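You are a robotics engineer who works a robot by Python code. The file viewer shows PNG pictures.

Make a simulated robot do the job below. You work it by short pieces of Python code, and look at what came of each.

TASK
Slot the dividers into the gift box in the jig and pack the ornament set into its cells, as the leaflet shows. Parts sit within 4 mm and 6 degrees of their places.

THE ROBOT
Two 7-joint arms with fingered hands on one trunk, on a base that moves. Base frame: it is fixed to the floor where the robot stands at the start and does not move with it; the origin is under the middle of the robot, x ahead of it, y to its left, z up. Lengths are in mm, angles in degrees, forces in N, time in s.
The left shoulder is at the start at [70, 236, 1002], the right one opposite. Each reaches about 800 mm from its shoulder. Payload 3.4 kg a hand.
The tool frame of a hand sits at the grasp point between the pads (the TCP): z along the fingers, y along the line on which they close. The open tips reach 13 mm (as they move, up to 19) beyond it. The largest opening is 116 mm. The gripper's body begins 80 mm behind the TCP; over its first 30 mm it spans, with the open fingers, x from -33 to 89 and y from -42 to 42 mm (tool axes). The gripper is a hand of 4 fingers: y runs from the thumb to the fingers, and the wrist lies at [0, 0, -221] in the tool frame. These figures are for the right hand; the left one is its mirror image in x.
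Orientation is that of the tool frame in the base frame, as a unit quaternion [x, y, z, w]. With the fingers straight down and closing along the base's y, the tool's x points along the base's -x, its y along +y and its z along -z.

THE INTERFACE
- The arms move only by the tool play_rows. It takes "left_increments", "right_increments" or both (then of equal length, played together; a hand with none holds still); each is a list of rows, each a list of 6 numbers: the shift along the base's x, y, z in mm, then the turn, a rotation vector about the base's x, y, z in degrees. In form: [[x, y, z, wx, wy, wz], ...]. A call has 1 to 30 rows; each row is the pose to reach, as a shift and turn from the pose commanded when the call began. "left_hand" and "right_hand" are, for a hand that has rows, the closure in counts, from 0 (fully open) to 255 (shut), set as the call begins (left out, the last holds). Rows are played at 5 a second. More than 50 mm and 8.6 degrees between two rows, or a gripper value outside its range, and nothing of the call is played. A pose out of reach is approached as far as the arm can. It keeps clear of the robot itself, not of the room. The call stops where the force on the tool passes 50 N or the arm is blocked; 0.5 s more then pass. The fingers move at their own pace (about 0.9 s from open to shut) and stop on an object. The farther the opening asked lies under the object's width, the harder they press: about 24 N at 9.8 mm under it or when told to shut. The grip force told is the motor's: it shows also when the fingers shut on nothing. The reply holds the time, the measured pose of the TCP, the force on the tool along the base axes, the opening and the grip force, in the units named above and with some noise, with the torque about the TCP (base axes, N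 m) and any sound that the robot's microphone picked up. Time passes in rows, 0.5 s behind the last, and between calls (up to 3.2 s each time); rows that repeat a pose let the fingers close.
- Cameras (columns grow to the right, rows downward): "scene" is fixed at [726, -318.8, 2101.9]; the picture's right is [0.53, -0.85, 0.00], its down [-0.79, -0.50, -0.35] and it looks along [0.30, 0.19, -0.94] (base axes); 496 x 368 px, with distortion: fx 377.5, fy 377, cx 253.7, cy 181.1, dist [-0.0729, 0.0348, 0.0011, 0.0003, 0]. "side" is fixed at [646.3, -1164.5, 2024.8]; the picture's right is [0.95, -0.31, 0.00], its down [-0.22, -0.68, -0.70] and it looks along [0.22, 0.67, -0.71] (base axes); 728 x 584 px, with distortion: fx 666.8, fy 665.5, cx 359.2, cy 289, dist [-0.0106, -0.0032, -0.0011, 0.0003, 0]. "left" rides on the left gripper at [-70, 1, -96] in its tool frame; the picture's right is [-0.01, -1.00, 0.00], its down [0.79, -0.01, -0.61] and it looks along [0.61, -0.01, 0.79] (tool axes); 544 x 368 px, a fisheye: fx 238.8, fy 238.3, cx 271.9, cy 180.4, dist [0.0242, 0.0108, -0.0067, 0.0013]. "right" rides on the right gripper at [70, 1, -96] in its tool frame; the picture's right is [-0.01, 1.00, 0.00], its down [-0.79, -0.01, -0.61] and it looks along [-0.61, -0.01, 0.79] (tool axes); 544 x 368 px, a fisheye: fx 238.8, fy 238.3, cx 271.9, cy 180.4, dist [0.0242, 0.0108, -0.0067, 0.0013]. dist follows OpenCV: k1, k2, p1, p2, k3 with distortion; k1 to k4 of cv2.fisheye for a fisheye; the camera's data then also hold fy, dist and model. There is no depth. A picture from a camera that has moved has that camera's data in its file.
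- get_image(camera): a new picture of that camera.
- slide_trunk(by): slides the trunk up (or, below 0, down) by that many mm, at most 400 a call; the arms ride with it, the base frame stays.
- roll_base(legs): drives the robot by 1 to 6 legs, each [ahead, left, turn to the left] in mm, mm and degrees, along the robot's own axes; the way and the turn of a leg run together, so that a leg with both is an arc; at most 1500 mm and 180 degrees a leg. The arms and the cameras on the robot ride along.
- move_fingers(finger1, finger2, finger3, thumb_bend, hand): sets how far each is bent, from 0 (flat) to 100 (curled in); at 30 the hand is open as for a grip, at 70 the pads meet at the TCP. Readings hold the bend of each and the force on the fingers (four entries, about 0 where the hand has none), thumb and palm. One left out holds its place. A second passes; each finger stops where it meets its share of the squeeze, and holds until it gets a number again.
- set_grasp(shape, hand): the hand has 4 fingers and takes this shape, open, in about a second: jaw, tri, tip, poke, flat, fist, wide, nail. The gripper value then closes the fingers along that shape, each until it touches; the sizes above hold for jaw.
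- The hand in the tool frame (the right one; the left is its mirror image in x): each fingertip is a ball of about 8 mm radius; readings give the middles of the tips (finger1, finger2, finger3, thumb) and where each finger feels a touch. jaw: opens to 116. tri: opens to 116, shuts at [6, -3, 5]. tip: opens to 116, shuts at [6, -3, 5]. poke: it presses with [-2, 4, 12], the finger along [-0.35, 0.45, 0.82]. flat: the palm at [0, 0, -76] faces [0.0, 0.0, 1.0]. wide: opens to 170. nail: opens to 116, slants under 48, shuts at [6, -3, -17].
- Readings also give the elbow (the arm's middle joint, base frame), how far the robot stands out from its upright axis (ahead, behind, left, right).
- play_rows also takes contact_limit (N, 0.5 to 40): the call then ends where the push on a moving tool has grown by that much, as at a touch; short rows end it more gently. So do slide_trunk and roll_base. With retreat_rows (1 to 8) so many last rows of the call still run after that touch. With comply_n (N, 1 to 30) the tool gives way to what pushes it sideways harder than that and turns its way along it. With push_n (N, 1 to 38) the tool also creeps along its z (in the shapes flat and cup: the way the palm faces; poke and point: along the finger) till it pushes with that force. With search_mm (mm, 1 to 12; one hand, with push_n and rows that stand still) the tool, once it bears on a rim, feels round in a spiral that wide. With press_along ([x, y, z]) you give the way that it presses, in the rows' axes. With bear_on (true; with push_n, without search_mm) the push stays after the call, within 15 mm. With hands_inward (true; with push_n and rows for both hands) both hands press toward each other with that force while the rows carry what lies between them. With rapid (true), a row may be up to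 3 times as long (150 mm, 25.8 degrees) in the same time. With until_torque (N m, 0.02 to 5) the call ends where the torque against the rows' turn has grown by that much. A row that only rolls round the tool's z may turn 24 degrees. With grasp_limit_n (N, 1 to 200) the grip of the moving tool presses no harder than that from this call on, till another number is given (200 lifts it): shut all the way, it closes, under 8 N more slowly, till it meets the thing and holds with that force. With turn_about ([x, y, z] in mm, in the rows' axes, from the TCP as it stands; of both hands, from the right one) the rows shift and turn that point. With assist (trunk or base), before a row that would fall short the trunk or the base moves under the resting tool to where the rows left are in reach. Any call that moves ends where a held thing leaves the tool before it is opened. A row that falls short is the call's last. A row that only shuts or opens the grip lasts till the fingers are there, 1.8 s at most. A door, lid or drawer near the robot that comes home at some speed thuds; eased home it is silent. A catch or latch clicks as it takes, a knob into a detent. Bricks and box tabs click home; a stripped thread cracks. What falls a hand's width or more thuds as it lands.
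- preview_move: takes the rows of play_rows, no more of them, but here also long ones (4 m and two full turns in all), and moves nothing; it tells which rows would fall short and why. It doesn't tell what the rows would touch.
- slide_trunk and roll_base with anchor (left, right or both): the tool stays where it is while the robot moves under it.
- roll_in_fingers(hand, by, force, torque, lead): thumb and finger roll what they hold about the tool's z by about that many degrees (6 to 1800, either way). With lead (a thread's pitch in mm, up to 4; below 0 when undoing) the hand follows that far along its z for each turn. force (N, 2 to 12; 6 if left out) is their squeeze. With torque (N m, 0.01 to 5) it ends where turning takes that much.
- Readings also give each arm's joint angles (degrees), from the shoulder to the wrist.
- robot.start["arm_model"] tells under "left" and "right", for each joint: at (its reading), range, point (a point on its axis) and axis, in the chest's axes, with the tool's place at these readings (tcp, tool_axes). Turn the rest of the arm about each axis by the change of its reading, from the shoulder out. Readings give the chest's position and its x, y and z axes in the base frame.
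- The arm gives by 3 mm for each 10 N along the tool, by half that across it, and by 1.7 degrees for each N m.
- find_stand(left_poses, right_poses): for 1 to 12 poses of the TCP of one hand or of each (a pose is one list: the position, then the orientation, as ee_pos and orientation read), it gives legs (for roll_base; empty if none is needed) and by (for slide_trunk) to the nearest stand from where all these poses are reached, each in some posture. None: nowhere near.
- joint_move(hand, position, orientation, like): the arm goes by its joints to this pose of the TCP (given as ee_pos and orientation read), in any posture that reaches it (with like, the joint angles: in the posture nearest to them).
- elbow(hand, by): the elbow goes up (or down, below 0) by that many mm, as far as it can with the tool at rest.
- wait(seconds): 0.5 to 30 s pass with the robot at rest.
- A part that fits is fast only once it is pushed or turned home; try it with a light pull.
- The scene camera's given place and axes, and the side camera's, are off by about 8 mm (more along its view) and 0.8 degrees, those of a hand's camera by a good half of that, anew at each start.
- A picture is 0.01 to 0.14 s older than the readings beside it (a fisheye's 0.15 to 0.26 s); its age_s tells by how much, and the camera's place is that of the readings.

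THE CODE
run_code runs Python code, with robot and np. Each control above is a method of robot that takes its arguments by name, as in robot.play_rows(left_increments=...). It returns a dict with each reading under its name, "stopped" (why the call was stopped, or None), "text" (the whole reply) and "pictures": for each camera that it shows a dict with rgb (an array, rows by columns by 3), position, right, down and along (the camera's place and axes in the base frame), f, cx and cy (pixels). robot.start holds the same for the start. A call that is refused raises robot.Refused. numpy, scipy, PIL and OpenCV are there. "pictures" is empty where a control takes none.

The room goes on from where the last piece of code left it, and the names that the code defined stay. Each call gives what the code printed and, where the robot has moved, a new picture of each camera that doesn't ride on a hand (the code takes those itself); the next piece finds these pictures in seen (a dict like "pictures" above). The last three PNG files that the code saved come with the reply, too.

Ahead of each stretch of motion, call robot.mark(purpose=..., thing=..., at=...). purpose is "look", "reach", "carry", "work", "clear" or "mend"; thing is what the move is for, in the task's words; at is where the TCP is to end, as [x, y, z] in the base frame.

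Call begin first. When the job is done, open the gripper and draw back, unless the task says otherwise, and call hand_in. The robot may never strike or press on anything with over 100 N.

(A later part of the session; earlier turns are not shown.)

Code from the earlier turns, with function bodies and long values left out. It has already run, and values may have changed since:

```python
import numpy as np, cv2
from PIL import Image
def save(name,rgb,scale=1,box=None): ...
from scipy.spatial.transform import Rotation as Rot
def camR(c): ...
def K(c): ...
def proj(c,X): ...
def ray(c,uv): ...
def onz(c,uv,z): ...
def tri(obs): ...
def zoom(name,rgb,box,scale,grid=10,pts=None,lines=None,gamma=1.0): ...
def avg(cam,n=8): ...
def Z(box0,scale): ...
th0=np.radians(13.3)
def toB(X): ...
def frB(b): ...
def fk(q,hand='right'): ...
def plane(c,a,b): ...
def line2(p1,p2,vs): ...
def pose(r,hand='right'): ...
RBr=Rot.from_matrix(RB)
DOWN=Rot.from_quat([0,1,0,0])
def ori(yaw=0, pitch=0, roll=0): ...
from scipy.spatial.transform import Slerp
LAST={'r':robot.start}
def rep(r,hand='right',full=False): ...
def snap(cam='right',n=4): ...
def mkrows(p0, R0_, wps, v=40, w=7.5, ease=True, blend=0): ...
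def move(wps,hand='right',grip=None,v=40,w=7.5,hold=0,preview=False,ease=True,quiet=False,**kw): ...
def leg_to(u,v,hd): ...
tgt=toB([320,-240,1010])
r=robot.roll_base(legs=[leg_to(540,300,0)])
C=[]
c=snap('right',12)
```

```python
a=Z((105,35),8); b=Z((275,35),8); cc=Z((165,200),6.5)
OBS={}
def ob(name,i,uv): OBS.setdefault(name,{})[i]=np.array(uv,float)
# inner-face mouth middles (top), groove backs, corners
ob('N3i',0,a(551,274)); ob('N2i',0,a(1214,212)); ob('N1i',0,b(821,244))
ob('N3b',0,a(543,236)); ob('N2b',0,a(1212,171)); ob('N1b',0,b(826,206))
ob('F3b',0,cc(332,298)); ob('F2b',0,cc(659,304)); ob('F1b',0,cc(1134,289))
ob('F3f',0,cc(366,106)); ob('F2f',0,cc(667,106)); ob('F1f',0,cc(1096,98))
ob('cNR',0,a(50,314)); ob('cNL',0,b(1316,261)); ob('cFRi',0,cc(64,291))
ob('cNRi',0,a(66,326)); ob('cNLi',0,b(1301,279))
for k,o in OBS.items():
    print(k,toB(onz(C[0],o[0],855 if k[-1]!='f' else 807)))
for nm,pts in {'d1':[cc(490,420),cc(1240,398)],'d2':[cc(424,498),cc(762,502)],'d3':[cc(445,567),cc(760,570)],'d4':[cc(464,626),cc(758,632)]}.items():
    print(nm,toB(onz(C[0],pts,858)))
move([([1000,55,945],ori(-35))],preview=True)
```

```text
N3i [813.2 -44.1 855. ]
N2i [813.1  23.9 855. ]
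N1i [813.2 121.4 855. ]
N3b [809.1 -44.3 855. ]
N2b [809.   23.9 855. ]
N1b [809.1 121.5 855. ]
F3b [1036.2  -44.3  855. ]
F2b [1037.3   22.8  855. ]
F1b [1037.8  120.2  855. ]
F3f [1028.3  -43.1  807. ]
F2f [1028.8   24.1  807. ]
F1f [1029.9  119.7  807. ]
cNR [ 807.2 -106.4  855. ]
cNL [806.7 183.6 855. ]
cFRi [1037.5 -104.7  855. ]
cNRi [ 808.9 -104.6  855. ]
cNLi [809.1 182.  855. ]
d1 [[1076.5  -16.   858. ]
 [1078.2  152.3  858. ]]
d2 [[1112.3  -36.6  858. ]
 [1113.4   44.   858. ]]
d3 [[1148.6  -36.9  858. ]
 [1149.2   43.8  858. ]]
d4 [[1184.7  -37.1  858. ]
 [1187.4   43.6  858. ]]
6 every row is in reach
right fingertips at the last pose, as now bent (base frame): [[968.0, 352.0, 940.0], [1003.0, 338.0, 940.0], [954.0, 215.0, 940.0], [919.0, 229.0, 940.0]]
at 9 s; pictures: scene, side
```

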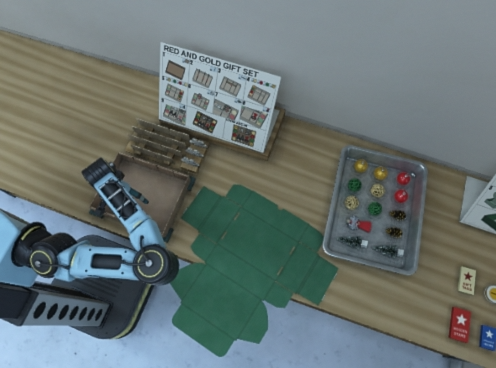

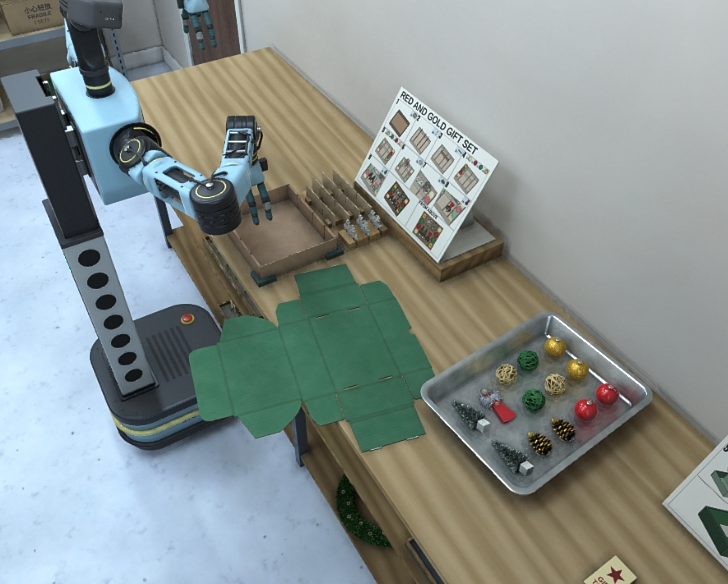

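```python
def shot(n=8,cam='right'):
    c=snap(cam,n); r=LAST['r']; c['p'],c['R']=pose(r,cam); c['tips']=np.array(r[cam+'_fingertips']); C.append(c)
    print('shot',len(C)-1,'cam in tool',np.round((c['position']-c['p'])@c['R'].as_matrix(),1), np.round(camR(c)@c['R'].as_matrix(),4)[0].tolist())
    return c
robot.mark(purpose='reach',thing='first long divider',at=frB([1105,70,852]).tolist())
r=move([([1000,55,945],ori(-35))])
c=shot(); save('a.png',c['rgb'],2.5)
```

```text
t 11.2 stop None | right [1000.9   55.4  944.1] yaw,pitch,roll [-35.2  -0.2  -0.1] F [ 0.4  0.9 -0.7] M [0.03, 0.03, 0.03] gap 115.9 grip 0.1 ff [0.1, 0.0, 0.1, 0.1, 0.0, 0.0]
   q [114.8, 53.7, -116.8, 109.6, 101.5, -79.3, -4.2] chest z 1153.8 base [550.8 288.6] 12.5
   >> right joints allow a turn about the tool's z of: [180.0, -160.0]
shot 1 cam in tool [ 70.5   0.7 -97.8] [-0.0096, 1.0, -0.0008]
at 11 s; pictures: scene, side, a.png
```

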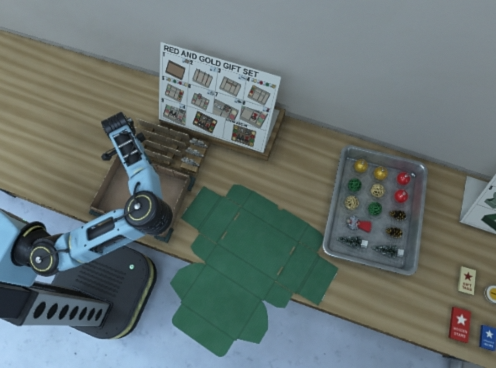

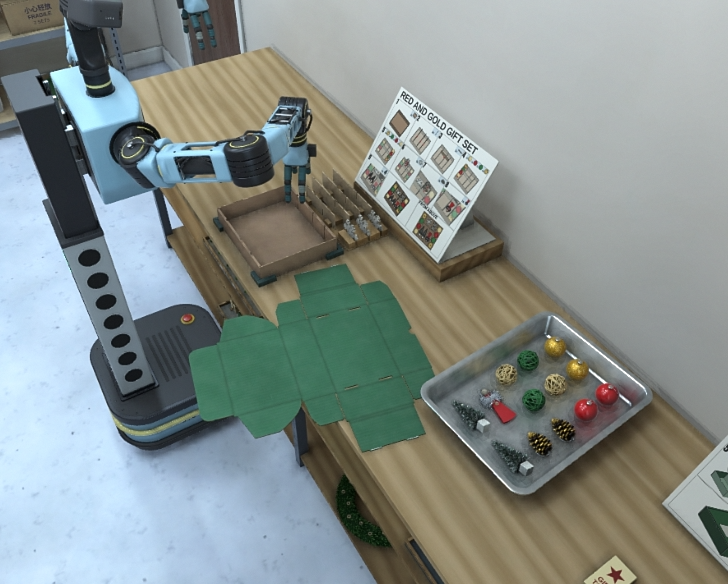

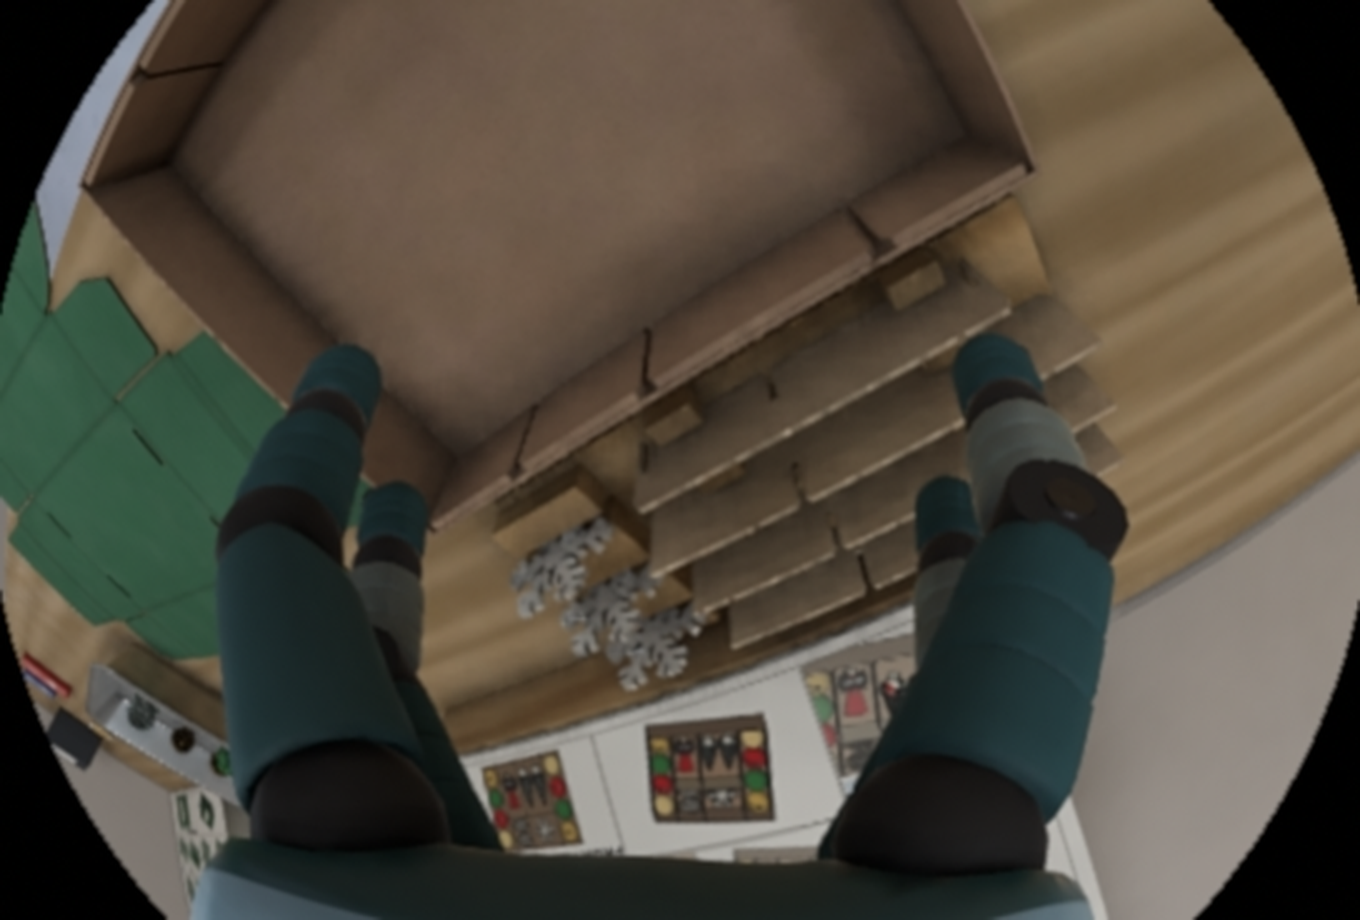

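```python
c=C[1]
zoom('a.png',c['rgb'],(160,120,340,280),7,gamma=0.7)
zoom('b.png',c['rgb'],(310,50,460,200),7,gamma=0.7)
zoom('c.png',c['rgb'],(20,10,110,100),8,gamma=0.7)
```

```text
at 11 s; pictures: a.png, b.png, c.png
```

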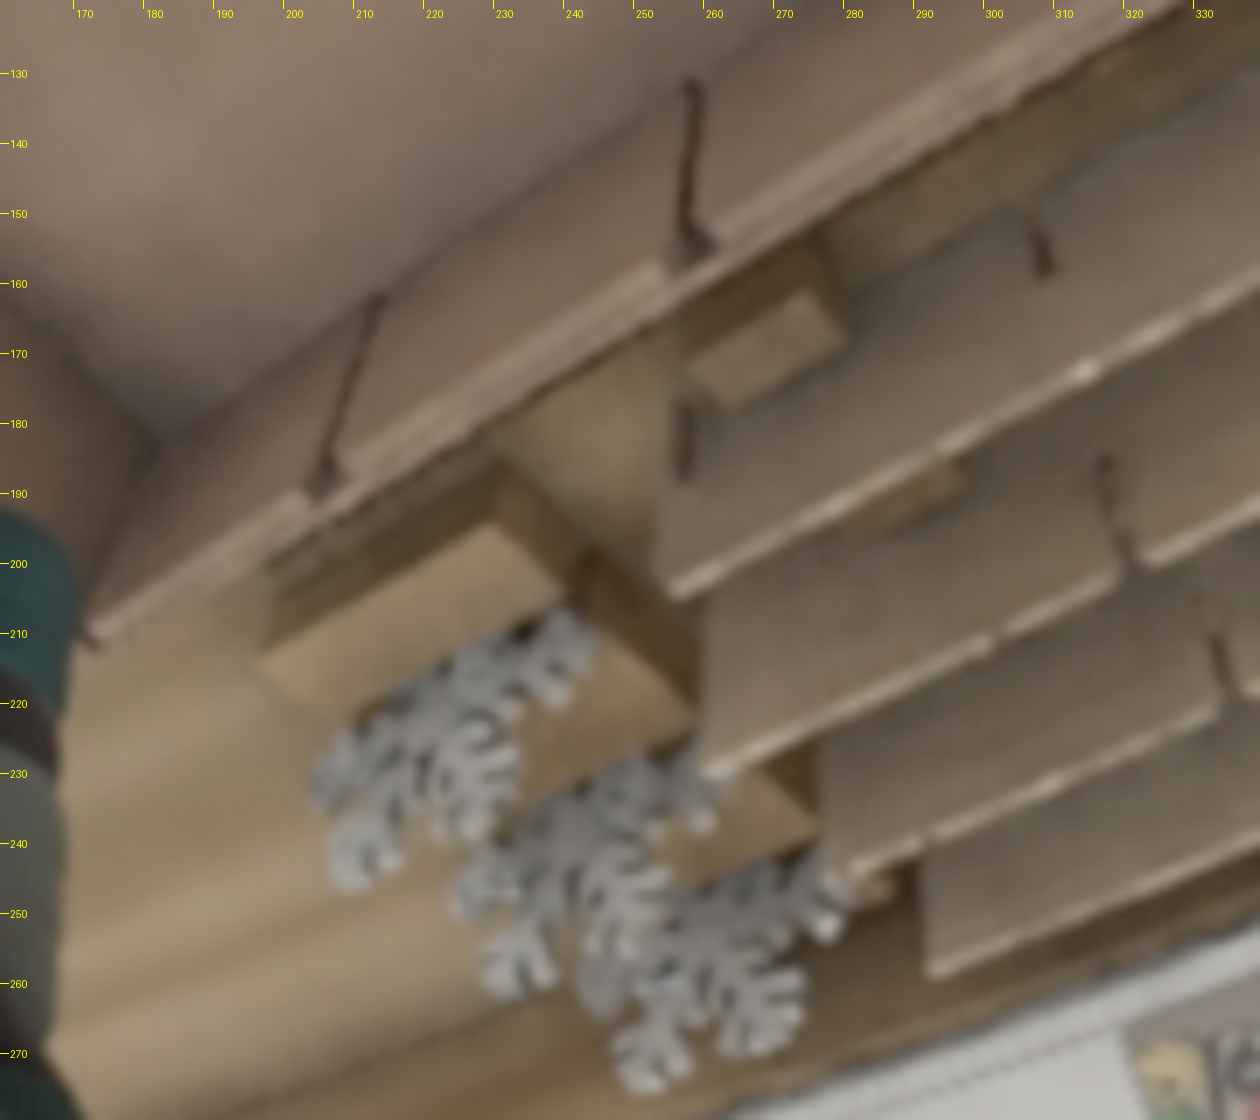

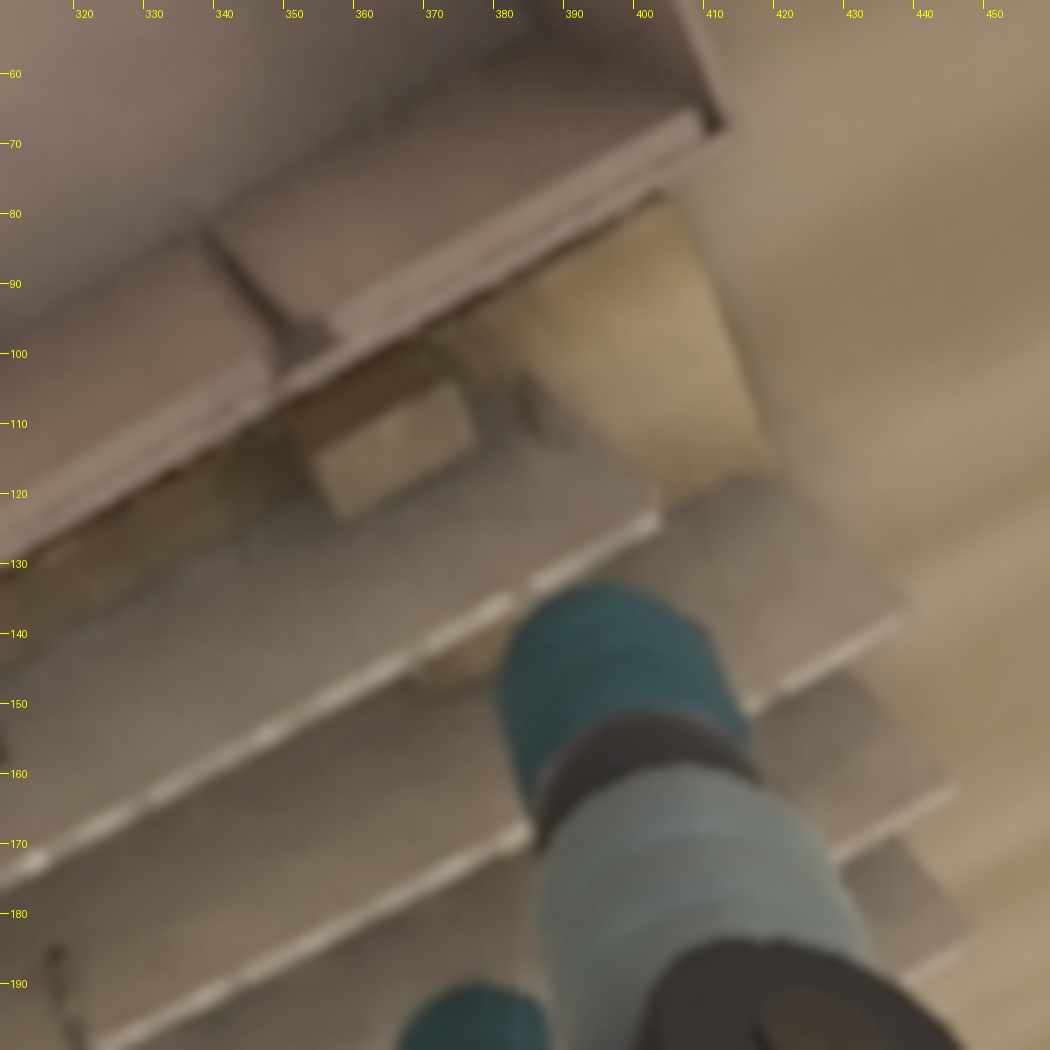

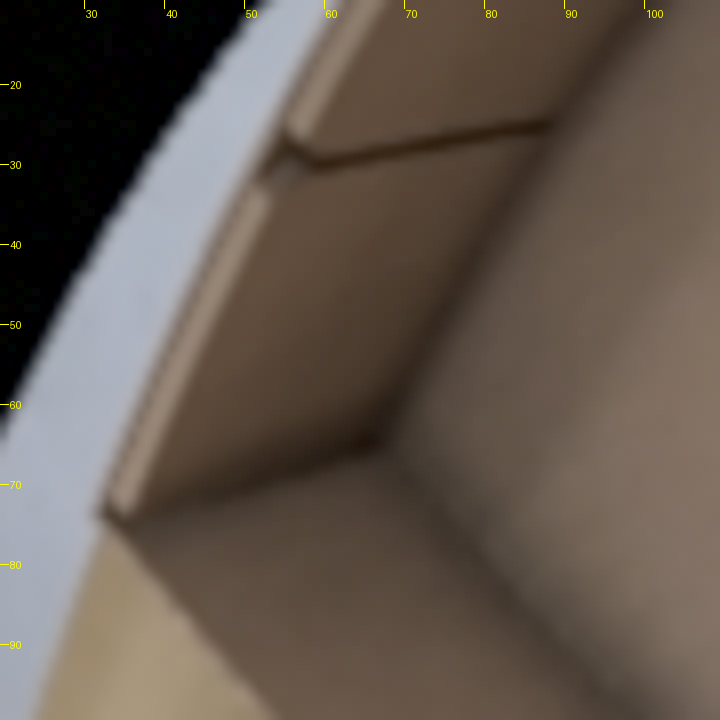

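```python
def planeview(c,o,ex,ey,wmm,hmm,s):
    # picture of the plane through o (bench axes) with right ex and down ey, s px per mm
    xs,ys=np.meshgrid((np.arange(int(wmm*s))+.5)/s,(np.arange(int(hmm*s))+.5)/s)
    X=np.array(o,float)+xs[...,None]*np.array(ex,float)+ys[...,None]*np.array(ey,float)
    uv=proj(c,frB(X.reshape(-1,3))).reshape(X.shape[0],X.shape[1],2).astype(np.float32)
    return cv2.remap(c['rgb'],uv[...,0],uv[...,1],cv2.INTER_CUBIC)
ey=np.array([-0.5,0,-0.866])
im=planeview(C[1],np.array([1205,-10,860])-ey*110,[0,-1,0],ey,320,120,4.5)
Image.fromarray(im).point(lambda v:255*(v/255)**0.7).save('a.png')
```

```text
at 11 s; pictures: a.png
```

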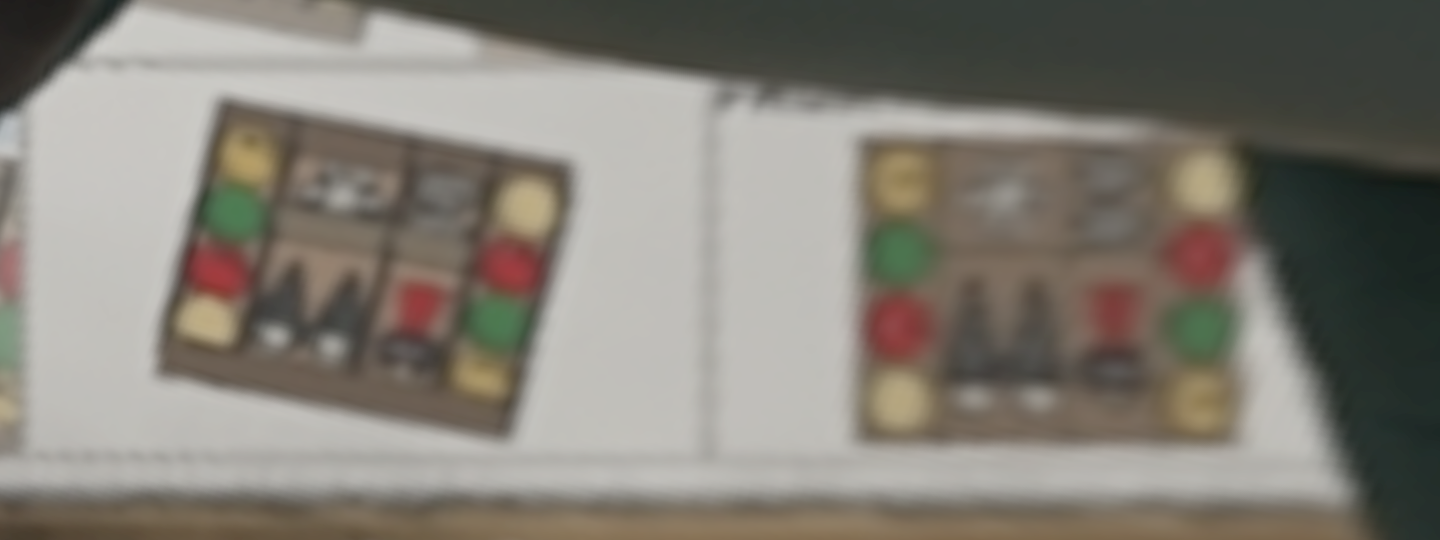

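```python
a=Z((160,120),7); b=Z((310,50),7); c3=Z((20,10),8); cc=Z((165,200),6.5)
ob('F3b',1,a(329,497)); ob('F2b',1,a(696,262)); ob('F1b',1,b(310,363))
ob('F3i',1,a(316,481)); ob('F2i',1,a(682,241)); ob('F1i',1,b(294,336))
ob('F3i',0,cc(333,287)); ob('F2i',0,cc(660,293)); ob('F1i',0,cc(1131,278))
ob('cFRi',1,a(88,652)); ob('cFLi',1,b(724,127)); ob('cNRi',1,c3(100,514))
ob('N3i',1,c3(286,168))
ob('d1R',0,cc(490,420)); ob('d1L',0,cc(1240,398)); ob('d1R',1,a(668,595)); ob('d1L',1,b(660,516))
ob('d2R',0,cc(424,498)); ob('d2R',1,a(700,774)); ob('d2S',0,cc(762,502)); ob('d2S',1,a(1130,567)); ob('d2L',1,b(912,612))
ob('d3R',0,cc(445,567)); ob('d3R',1,a(820,882)); ob('d3S',0,cc(760,570)); ob('d3S',1,a(1230,703)); ob('d3L',1,b(958,789))
ob('d4R',0,cc(464,626)); ob('d4R',1,a(926,974)); ob('d4L',1,b(975,942))
for k,o in OBS.items():
    if len(o)>1:
        X,e=tri([(C[i],uv) for i,uv in o.items()]); print(k,toB(X),e)
    else:
        i=list(o)[0]; print(k,'single',toB(onz(C[i],o[i],858)))
zoom('a.png',C[1]['rgb'],(80,120,470,368),3.4,gamma=0.7,pts=proj(C[1],C[1]['p']+C[1]['R'].apply(C[1]['tips'])))
```

```text
N3i [811.9 -40.5 863. ] [array([ 0.2, -0.1]), array([-0.1,  0.2])]
N2i single [812.7  24.1 858. ]
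N1i single [812.7 120.1 858. ]
N3b single [808.7 -43.  858. ]
N2b single [808.6  24.1 858. ]
N1b single [808.7 120.1 858. ]
F3b [1025.8  -41.7  864. ] [array([-0.7,  0.7]), array([ 0.5, -1.2])]
F2b [1026.6   23.1  863.3] [array([-0.3,  0.2]), array([ 0.2, -0.4])]
F1b [1028.6  116.6  862.1] [array([-0.4,  0.1]), array([ 0.4, -0.5])]
F3f single [976.2 -26.1 858. ]
F2f single [976.6  26.8 858. ]
F1f single [977.5 102.  858. ]
cNR single [ 806.8 -104.2  858. ]
cNL single [806.4 181.3 858. ]
cFRi [1024.8  -98.   865.3] [array([-0.4,  0.5]), array([ 0.3, -0.7])]
cNRi [807.9 -98.5 863.3] [array([-0.,  0.]), array([ 0., -0.])]
cNLi single [808.7 179.7 858. ]
F3i [1022.6  -41.   863.8] [array([ 0.6, -1.4]), array([-0.8,  0.8])]
F2i [1023.2   23.5  863.2] [array([ 0.2, -0.4]), array([-0.3,  0.2])]
F1i [1025.   116.   861.8] [array([-0.,  0.]), array([ 0., -0.])]
cFLi single [1030.8  176.3  858. ]
d1R [1069.6  -15.2  862.9] [array([-0.4,  0.3]), array([ 0.3, -0.6])]
d1L [1071.   148.7  862.7] [array([-0.5,  0.1]), array([ 0.5, -0.6])]
d2R [1102.9  -34.9  864.1] [array([-0.4,  0.4]), array([ 0.3, -0.7])]
d2S [1103.7   43.2  864.1] [array([-0.4,  0.3]), array([ 0.3, -0.7])]
d2L single [1111.   181.7  858. ]
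d3R [1137.1  -35.1  864.8] [array([-0.4,  0.5]), array([ 0.3, -0.8])]
d3S [1139.5   42.8  863.8] [array([-0.5,  0.5]), array([ 0.4, -0.9])]
d3L single [1148.5  183.2  858. ]
d4R [1171.9  -35.4  865. ] [array([-0.4,  0.5]), array([ 0.3, -0.9])]
d4L single [1184.8  181.5  858. ]
at 11 s; pictures: a.png
```

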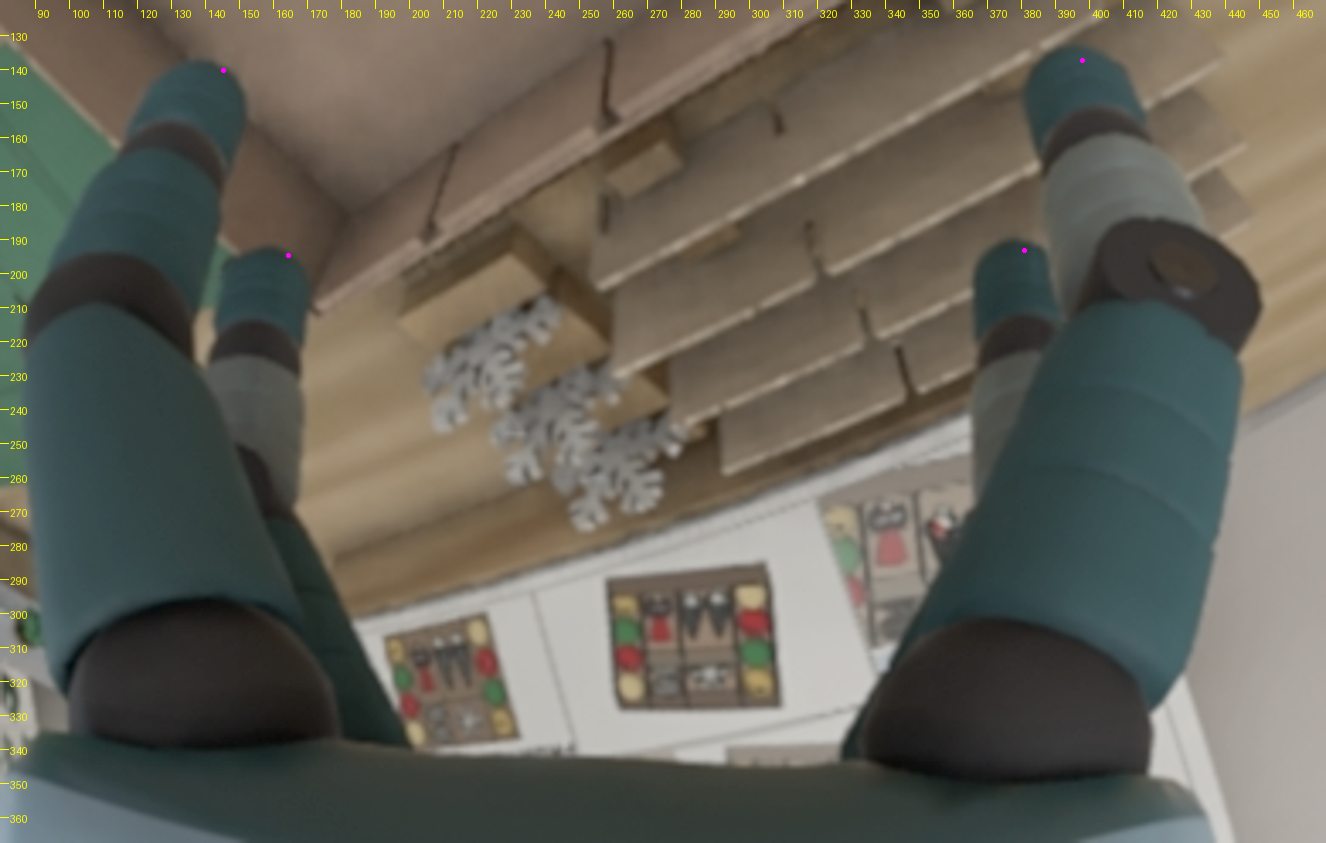

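```python
r=move([([1103,73,905],ori(-90.3))],grip=200)
print(r['right_fingertips'],r['right_bend'])
c=shot(); save('a.png',c['rgb'],2.5)
```

```text
t 13.6 stop None | right [1103.7   70.7  904.5] yaw,pitch,roll [-90.1   0.2  -0.4] F [-0.9  1.1 -0.2] M [-0.01, 0.02, 0.0] gap 24.6 grip 0.1 ff [0.0, 0.0, 0.1, 0.0, 0.0, 0.0]
   q [106.3, 34.3, -118.9, 78.8, 107.1, -74.0, 38.0] chest z 1148.5 base [550.8 288.6] 12.5
   >> right joints allow a turn about the tool's z of: [140.0, -210.0]
[[19.3, 20.0, 5.0], [-19.1, 21.1, 5.0], [-18.7, -20.1, 4.7], [19.3, -20.4, 4.5]] [61.0, 61.0, 61.0, 61.0]
shot 2 cam in tool [ 70.3   0.5 -97.6] [-0.0107, 1.0, -0.0002]
at 14 s; pictures: scene, side, a.png
```

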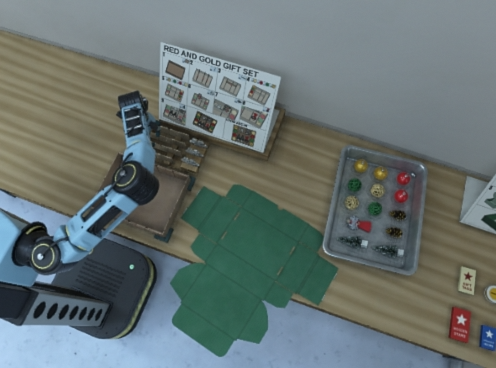

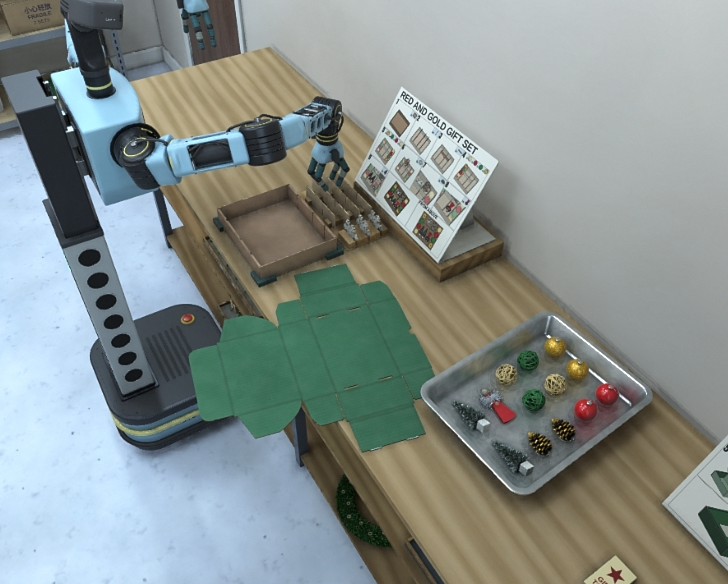

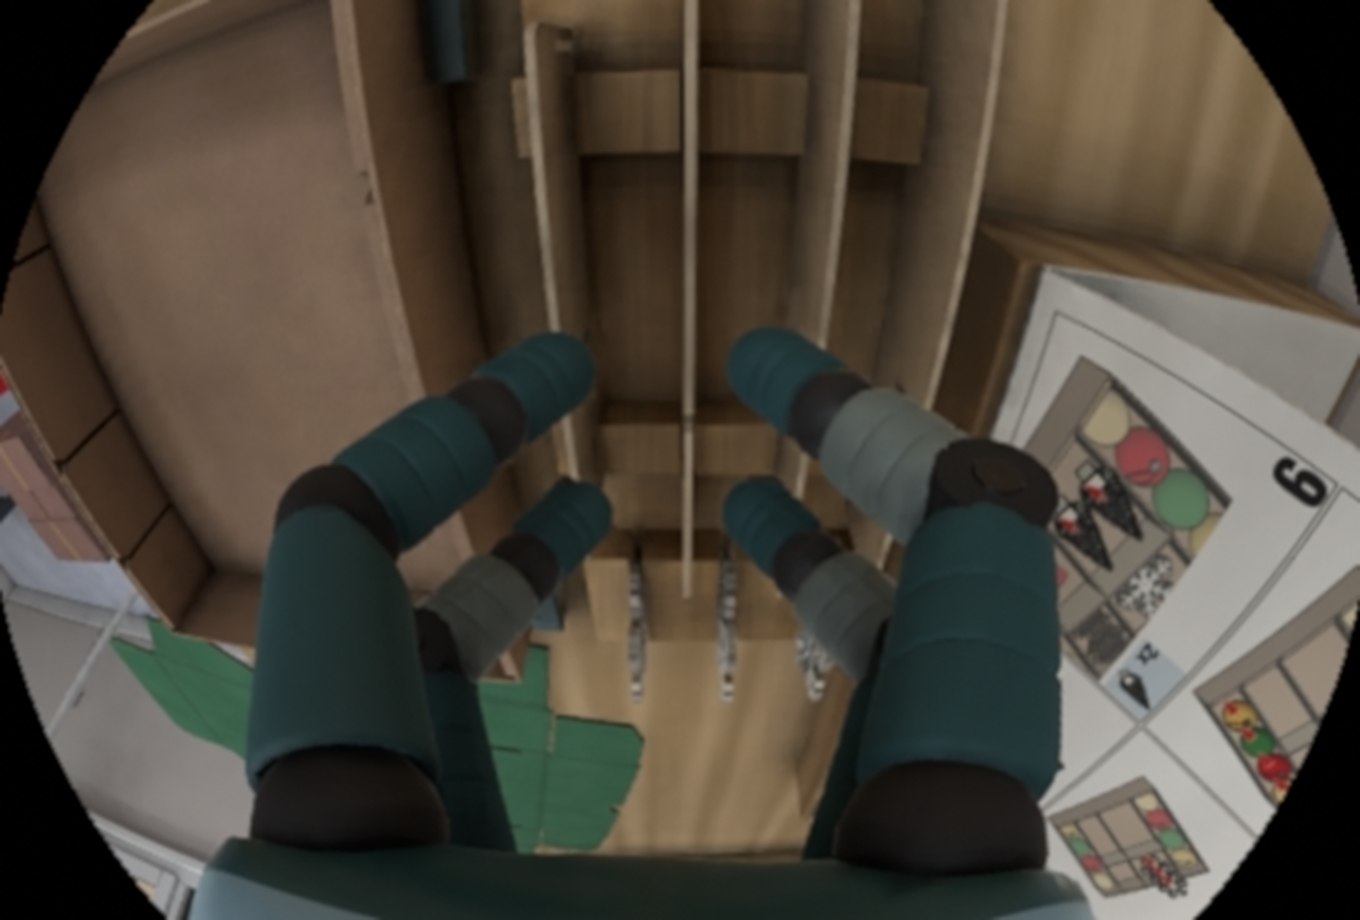

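```python
c=C[2]
zoom('a.png',c['rgb'],(180,115,350,290),7,gamma=0.7,pts=proj(c,c['p']+c['R'].apply(c['tips'])))
zoom('b.png',c['rgb'],(0,0,240,280),4.5,gamma=0.7)
im=planeview(c,np.array([1197,110,865])-ey*200,[0,-1,0],ey,200,210,6)
Image.fromarray(im).point(lambda v:255*(v/255)**0.7).save('c.png')
```

```text
at 14 s; pictures: a.png, b.png, c.png
```

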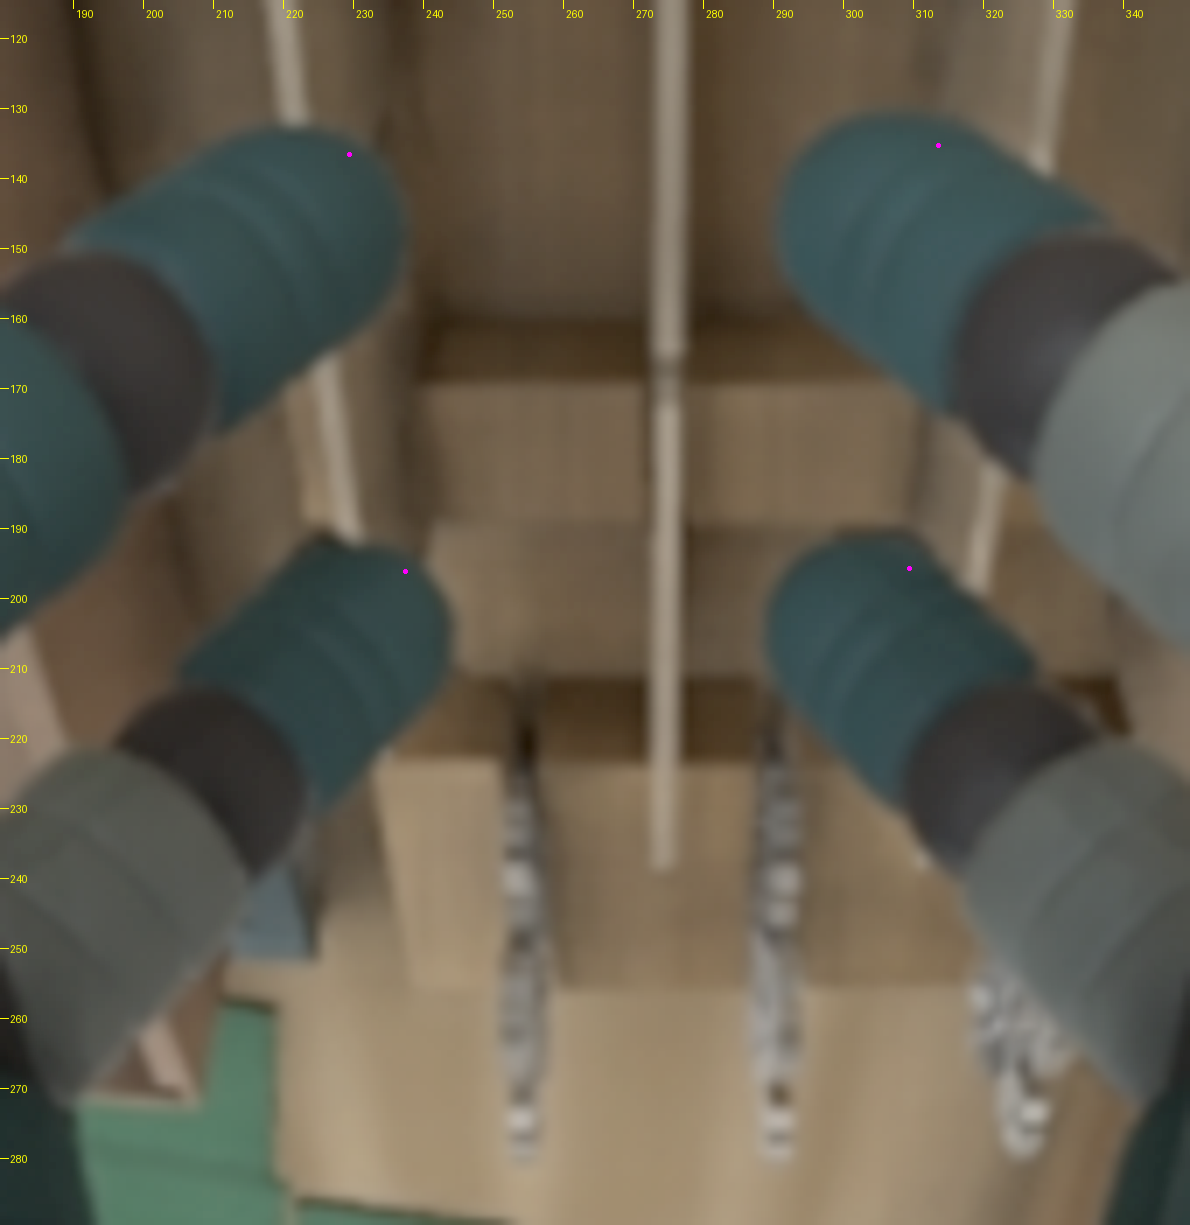

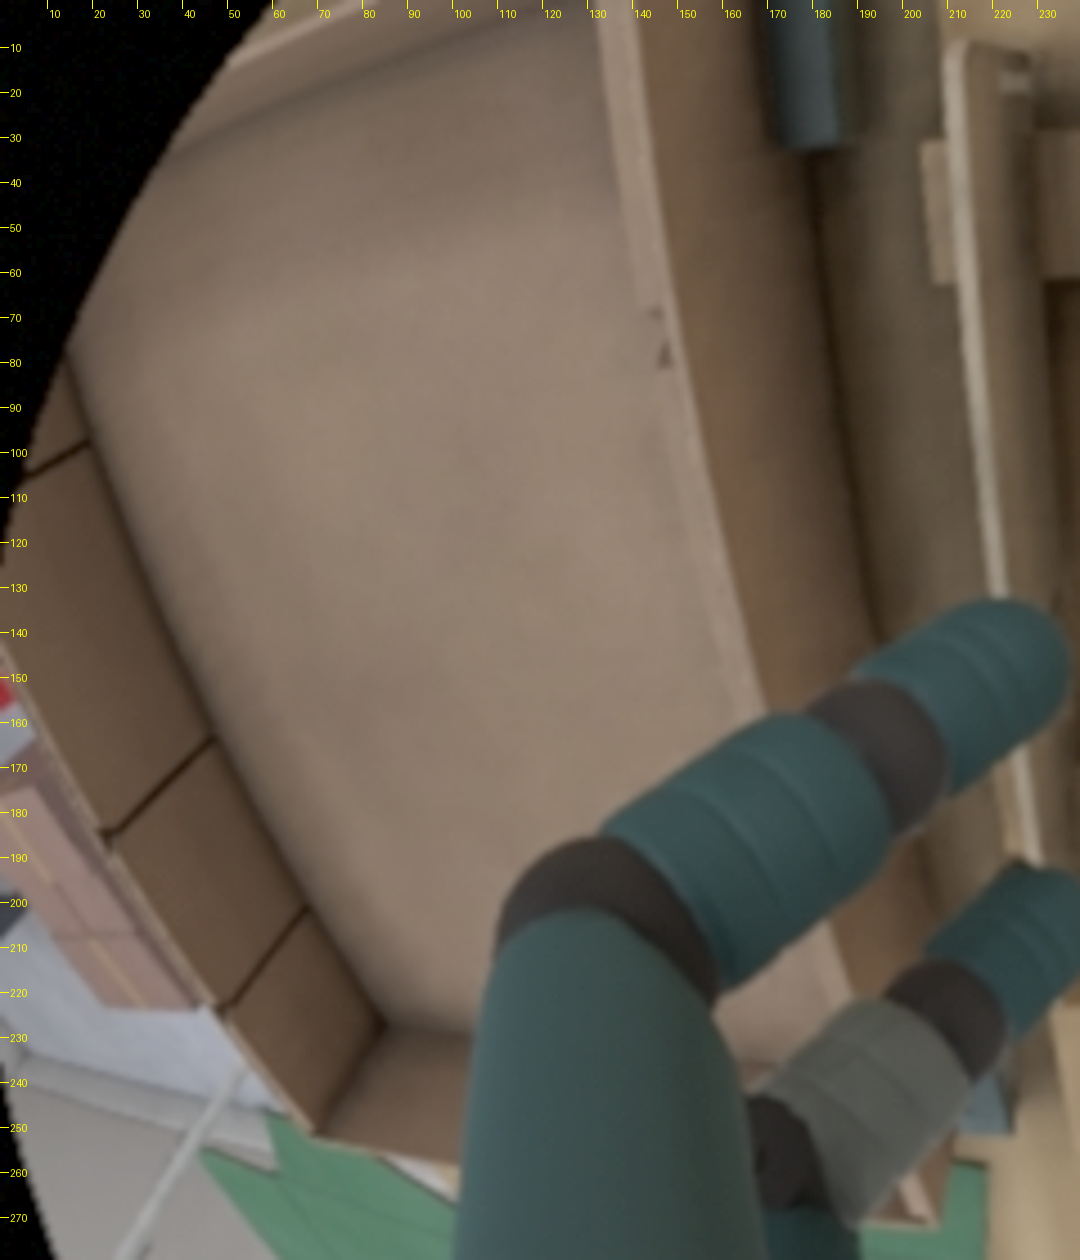

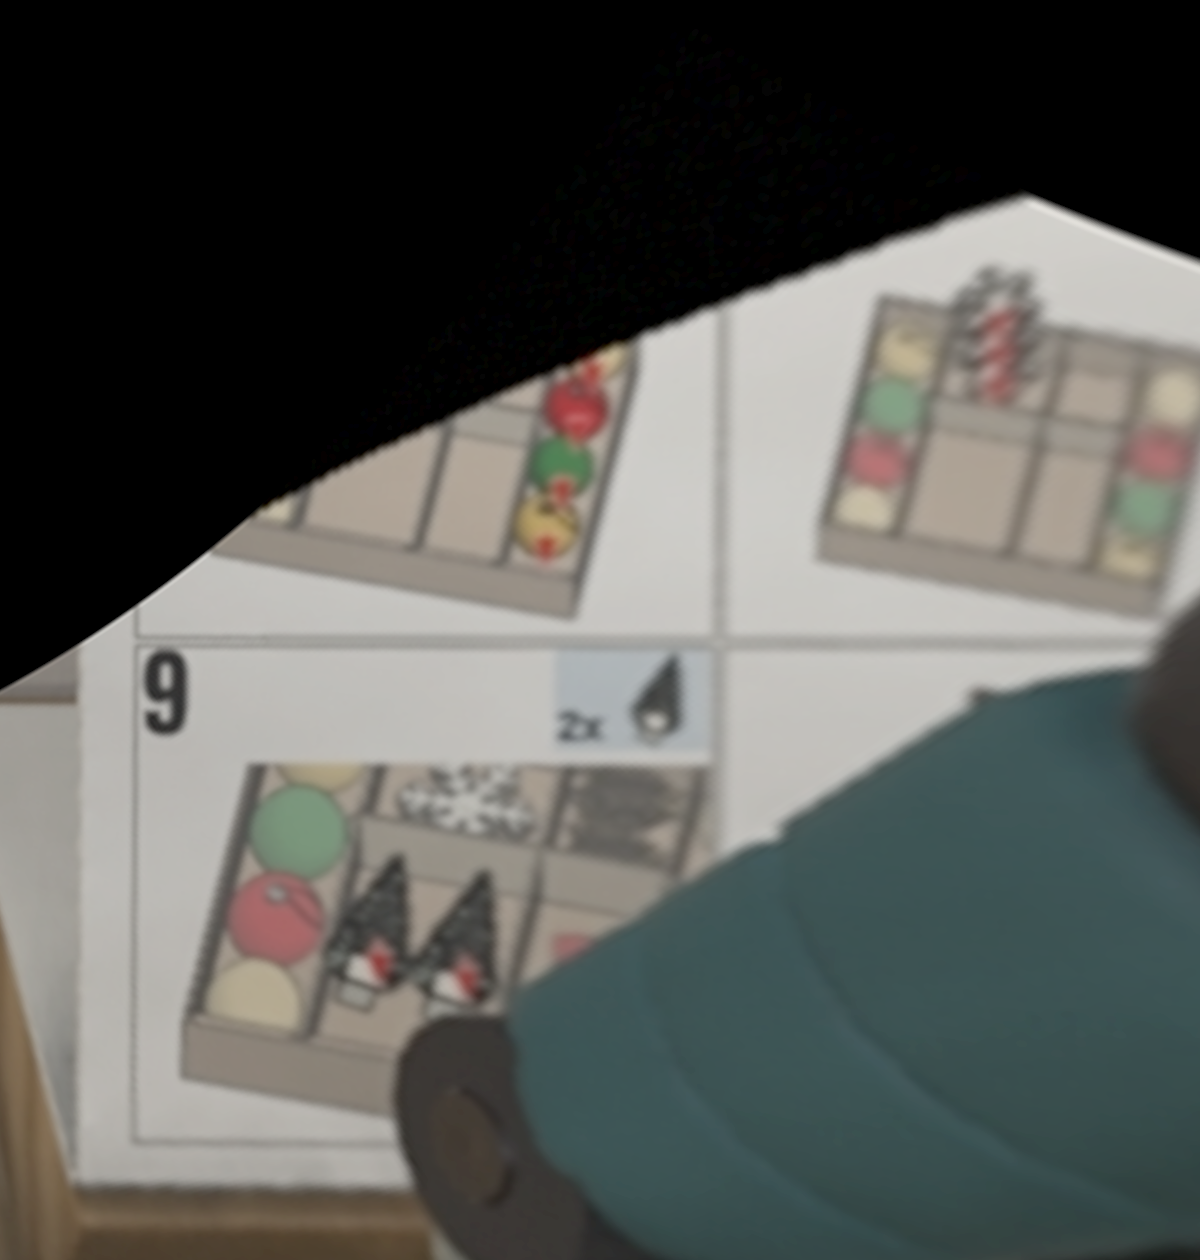

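```python
from scipy.optimize import least_squares
a=Z((180,115),7); b=Z((0,0),4.5)
ob('d2S',2,a(667,377)); ob('d2R',2,a(663,870)); ob('d1L',2,b(955,45)); ob('F1b',2,b(667,338)); ob('cFRi',2,a(190,1098)); ob('cNRi',2,b(315,1132))
ob('N3i',2,b(222,1008)); ob('N2i',2,b(108,838)); ob('N3f',2,b(305,908)); ob('N3f',1,c3(553,126))
TIPOBS=[(2,3,a(292,242)),(2,0,a(893,228)),(2,2,a(356,637)),(2,1,a(864,627))]
def corr(c,m):
    c2=dict(c); Rm=camR(c); c2['position']=c['position']+m[:3]@Rm
    R2=Rot.from_rotvec(np.radians(m[3:6])).as_matrix().T@Rm; c2['right'],c2['down'],c2['along']=R2; return c2
def bundle(usetips=1.0,verbose=True):
    names=[k for k,o in OBS.items() if len(o)>1]
    X0=np.array([tri([(C[i],uv) for i,uv in OBS[k].items()])[0] for k in names])
    def f(x):
        m=x[:6]; X=x[6:].reshape(-1,3); cs={}; res=[]
        for k,Xk in zip(names,X):
            for i,uv in OBS[k].items():
                if i not in cs: cs[i]=corr(C[i],m)
                res+=list((proj(cs[i],Xk)[0]-uv)/0.5)
        for i,j,uv in TIPOBS:
            res+=list(usetips*(proj(corr(C[i],m),C[i]['p']+C[i]['R'].apply(C[i]['tips'][j]))[0]-uv)/1.5)
        return np.r_[res,m[:3]/4,m[3:]/0.4]
    s=least_squares(f,np.r_[np.zeros(6),X0.ravel()],loss='soft_l1')
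    m=s.x[:6]; cov=np.linalg.inv(s.jac.T@s.jac)
    print('mount',np.round(m,2).tolist(),'sd',np.round(np.sqrt(np.diag(cov))[:6],2).tolist(),'in tool',(m[:3]@camR(C[0]))@C[0]['R'].as_matrix(),'cost',s.cost)
    out=dict(zip(names,s.x[6:].reshape(-1,3)))
    if verbose:
        for k,Xk in out.items(): print(k,toB(Xk),[np.round(proj(corr(C[i],m),Xk)[0]-uv,1).tolist() for i,uv in OBS[k].items()])
        print([np.round(proj(corr(C[i],m),C[i]['p']+C[i]['R'].apply(C[i]['tips'][j]))[0]-uv,1).tolist() for i,j,uv in TIPOBS])
    return m,out
m0,_=bundle(0.0,False)
MOUNT,PT=bundle(1.0)
```

```text
mount [9.93, -0.79, -0.62, -0.48, -1.47, 0.28] sd [1.54, 2.72, 3.37, 0.19, 0.36, 0.28] in tool [ 0.9  9.9 -0. ] cost 23.373582000829575
mount [5.34, -6.48, 1.61, -0.46, -0.51, -0.07] sd [0.83, 0.66, 1.56, 0.2, 0.23, 0.25] in tool [4.1 5.4 5.2] cost 30.68267768166093
N3i [809.3 -37.1 856.5] [[0.7, -0.2], [-0.2, 0.0], [0.6, 2.1]]
N2i [809.6  28.4 855. ] [[0.5, -0.1], [0.6, 1.3]]
F3b [1026.7  -39.9  858.2] [[-0.6, 0.6], [0.2, -0.6]]
F2b [1027.6   26.2  857.1] [[0.0, -0.0], [-0.0, 0.0]]
F1b [1030.2  120.5  854.8] [[-0.6, -0.1], [-0.1, 0.3], [-0.2, -0.4]]
cFRi [1027.8  -98.9  857.5] [[-0.4, -0.1], [1.4, 0.0], [-0.2, 0.1]]
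cNRi [804.9 -96.3 856.9] [[0.1, -0.1], [0.1, -0.1], [0.1, 1.5]]
F3i [1023.4  -39.3  858. ] [[0.2, -0.7], [-0.8, 0.7]]
F2i [1024.1   26.6  856.9] [[-0.0, 0.0], [0.1, -0.0]]
F1i [1025.7  120.4  855.5] [[-0.1, 0.2], [0.4, -0.1]]
d1R [1071.   -12.9  857.2] [[-0.1, 0.1], [0.0, -0.0]]
d1L [1075.4  154.   852.5] [[-0.8, -1.1], [0.6, 0.2], [-0.1, 0.0]]
d2R [1107.8  -34.6  856.4] [[-0.6, -0.2], [0.8, 0.2], [-0.2, -0.0]]
d2S [1109.1   45.8  855.1] [[-0.5, -0.6], [0.9, 0.2], [-0.1, 0.1]]
d3R [1139.2  -33.3  859.8] [[-0.1, 0.2], [0.1, -0.2]]
d3S [1140.9   45.7  858.9] [[-0.3, 0.2], [0.1, -0.2]]
d4R [1174.4  -33.7  860.4] [[-0.2, 0.2], [0.1, -0.2]]
N3f [812.6 -35.5 810.3] [[0.2, 0.4], [0.1, -0.3]]
[[-1.5, -1.4], [-1.7, -1.0], [-0.3, 0.1], [-0.4, 1.4]]
at 14 s; pictures: none, as the robot has not moved
```

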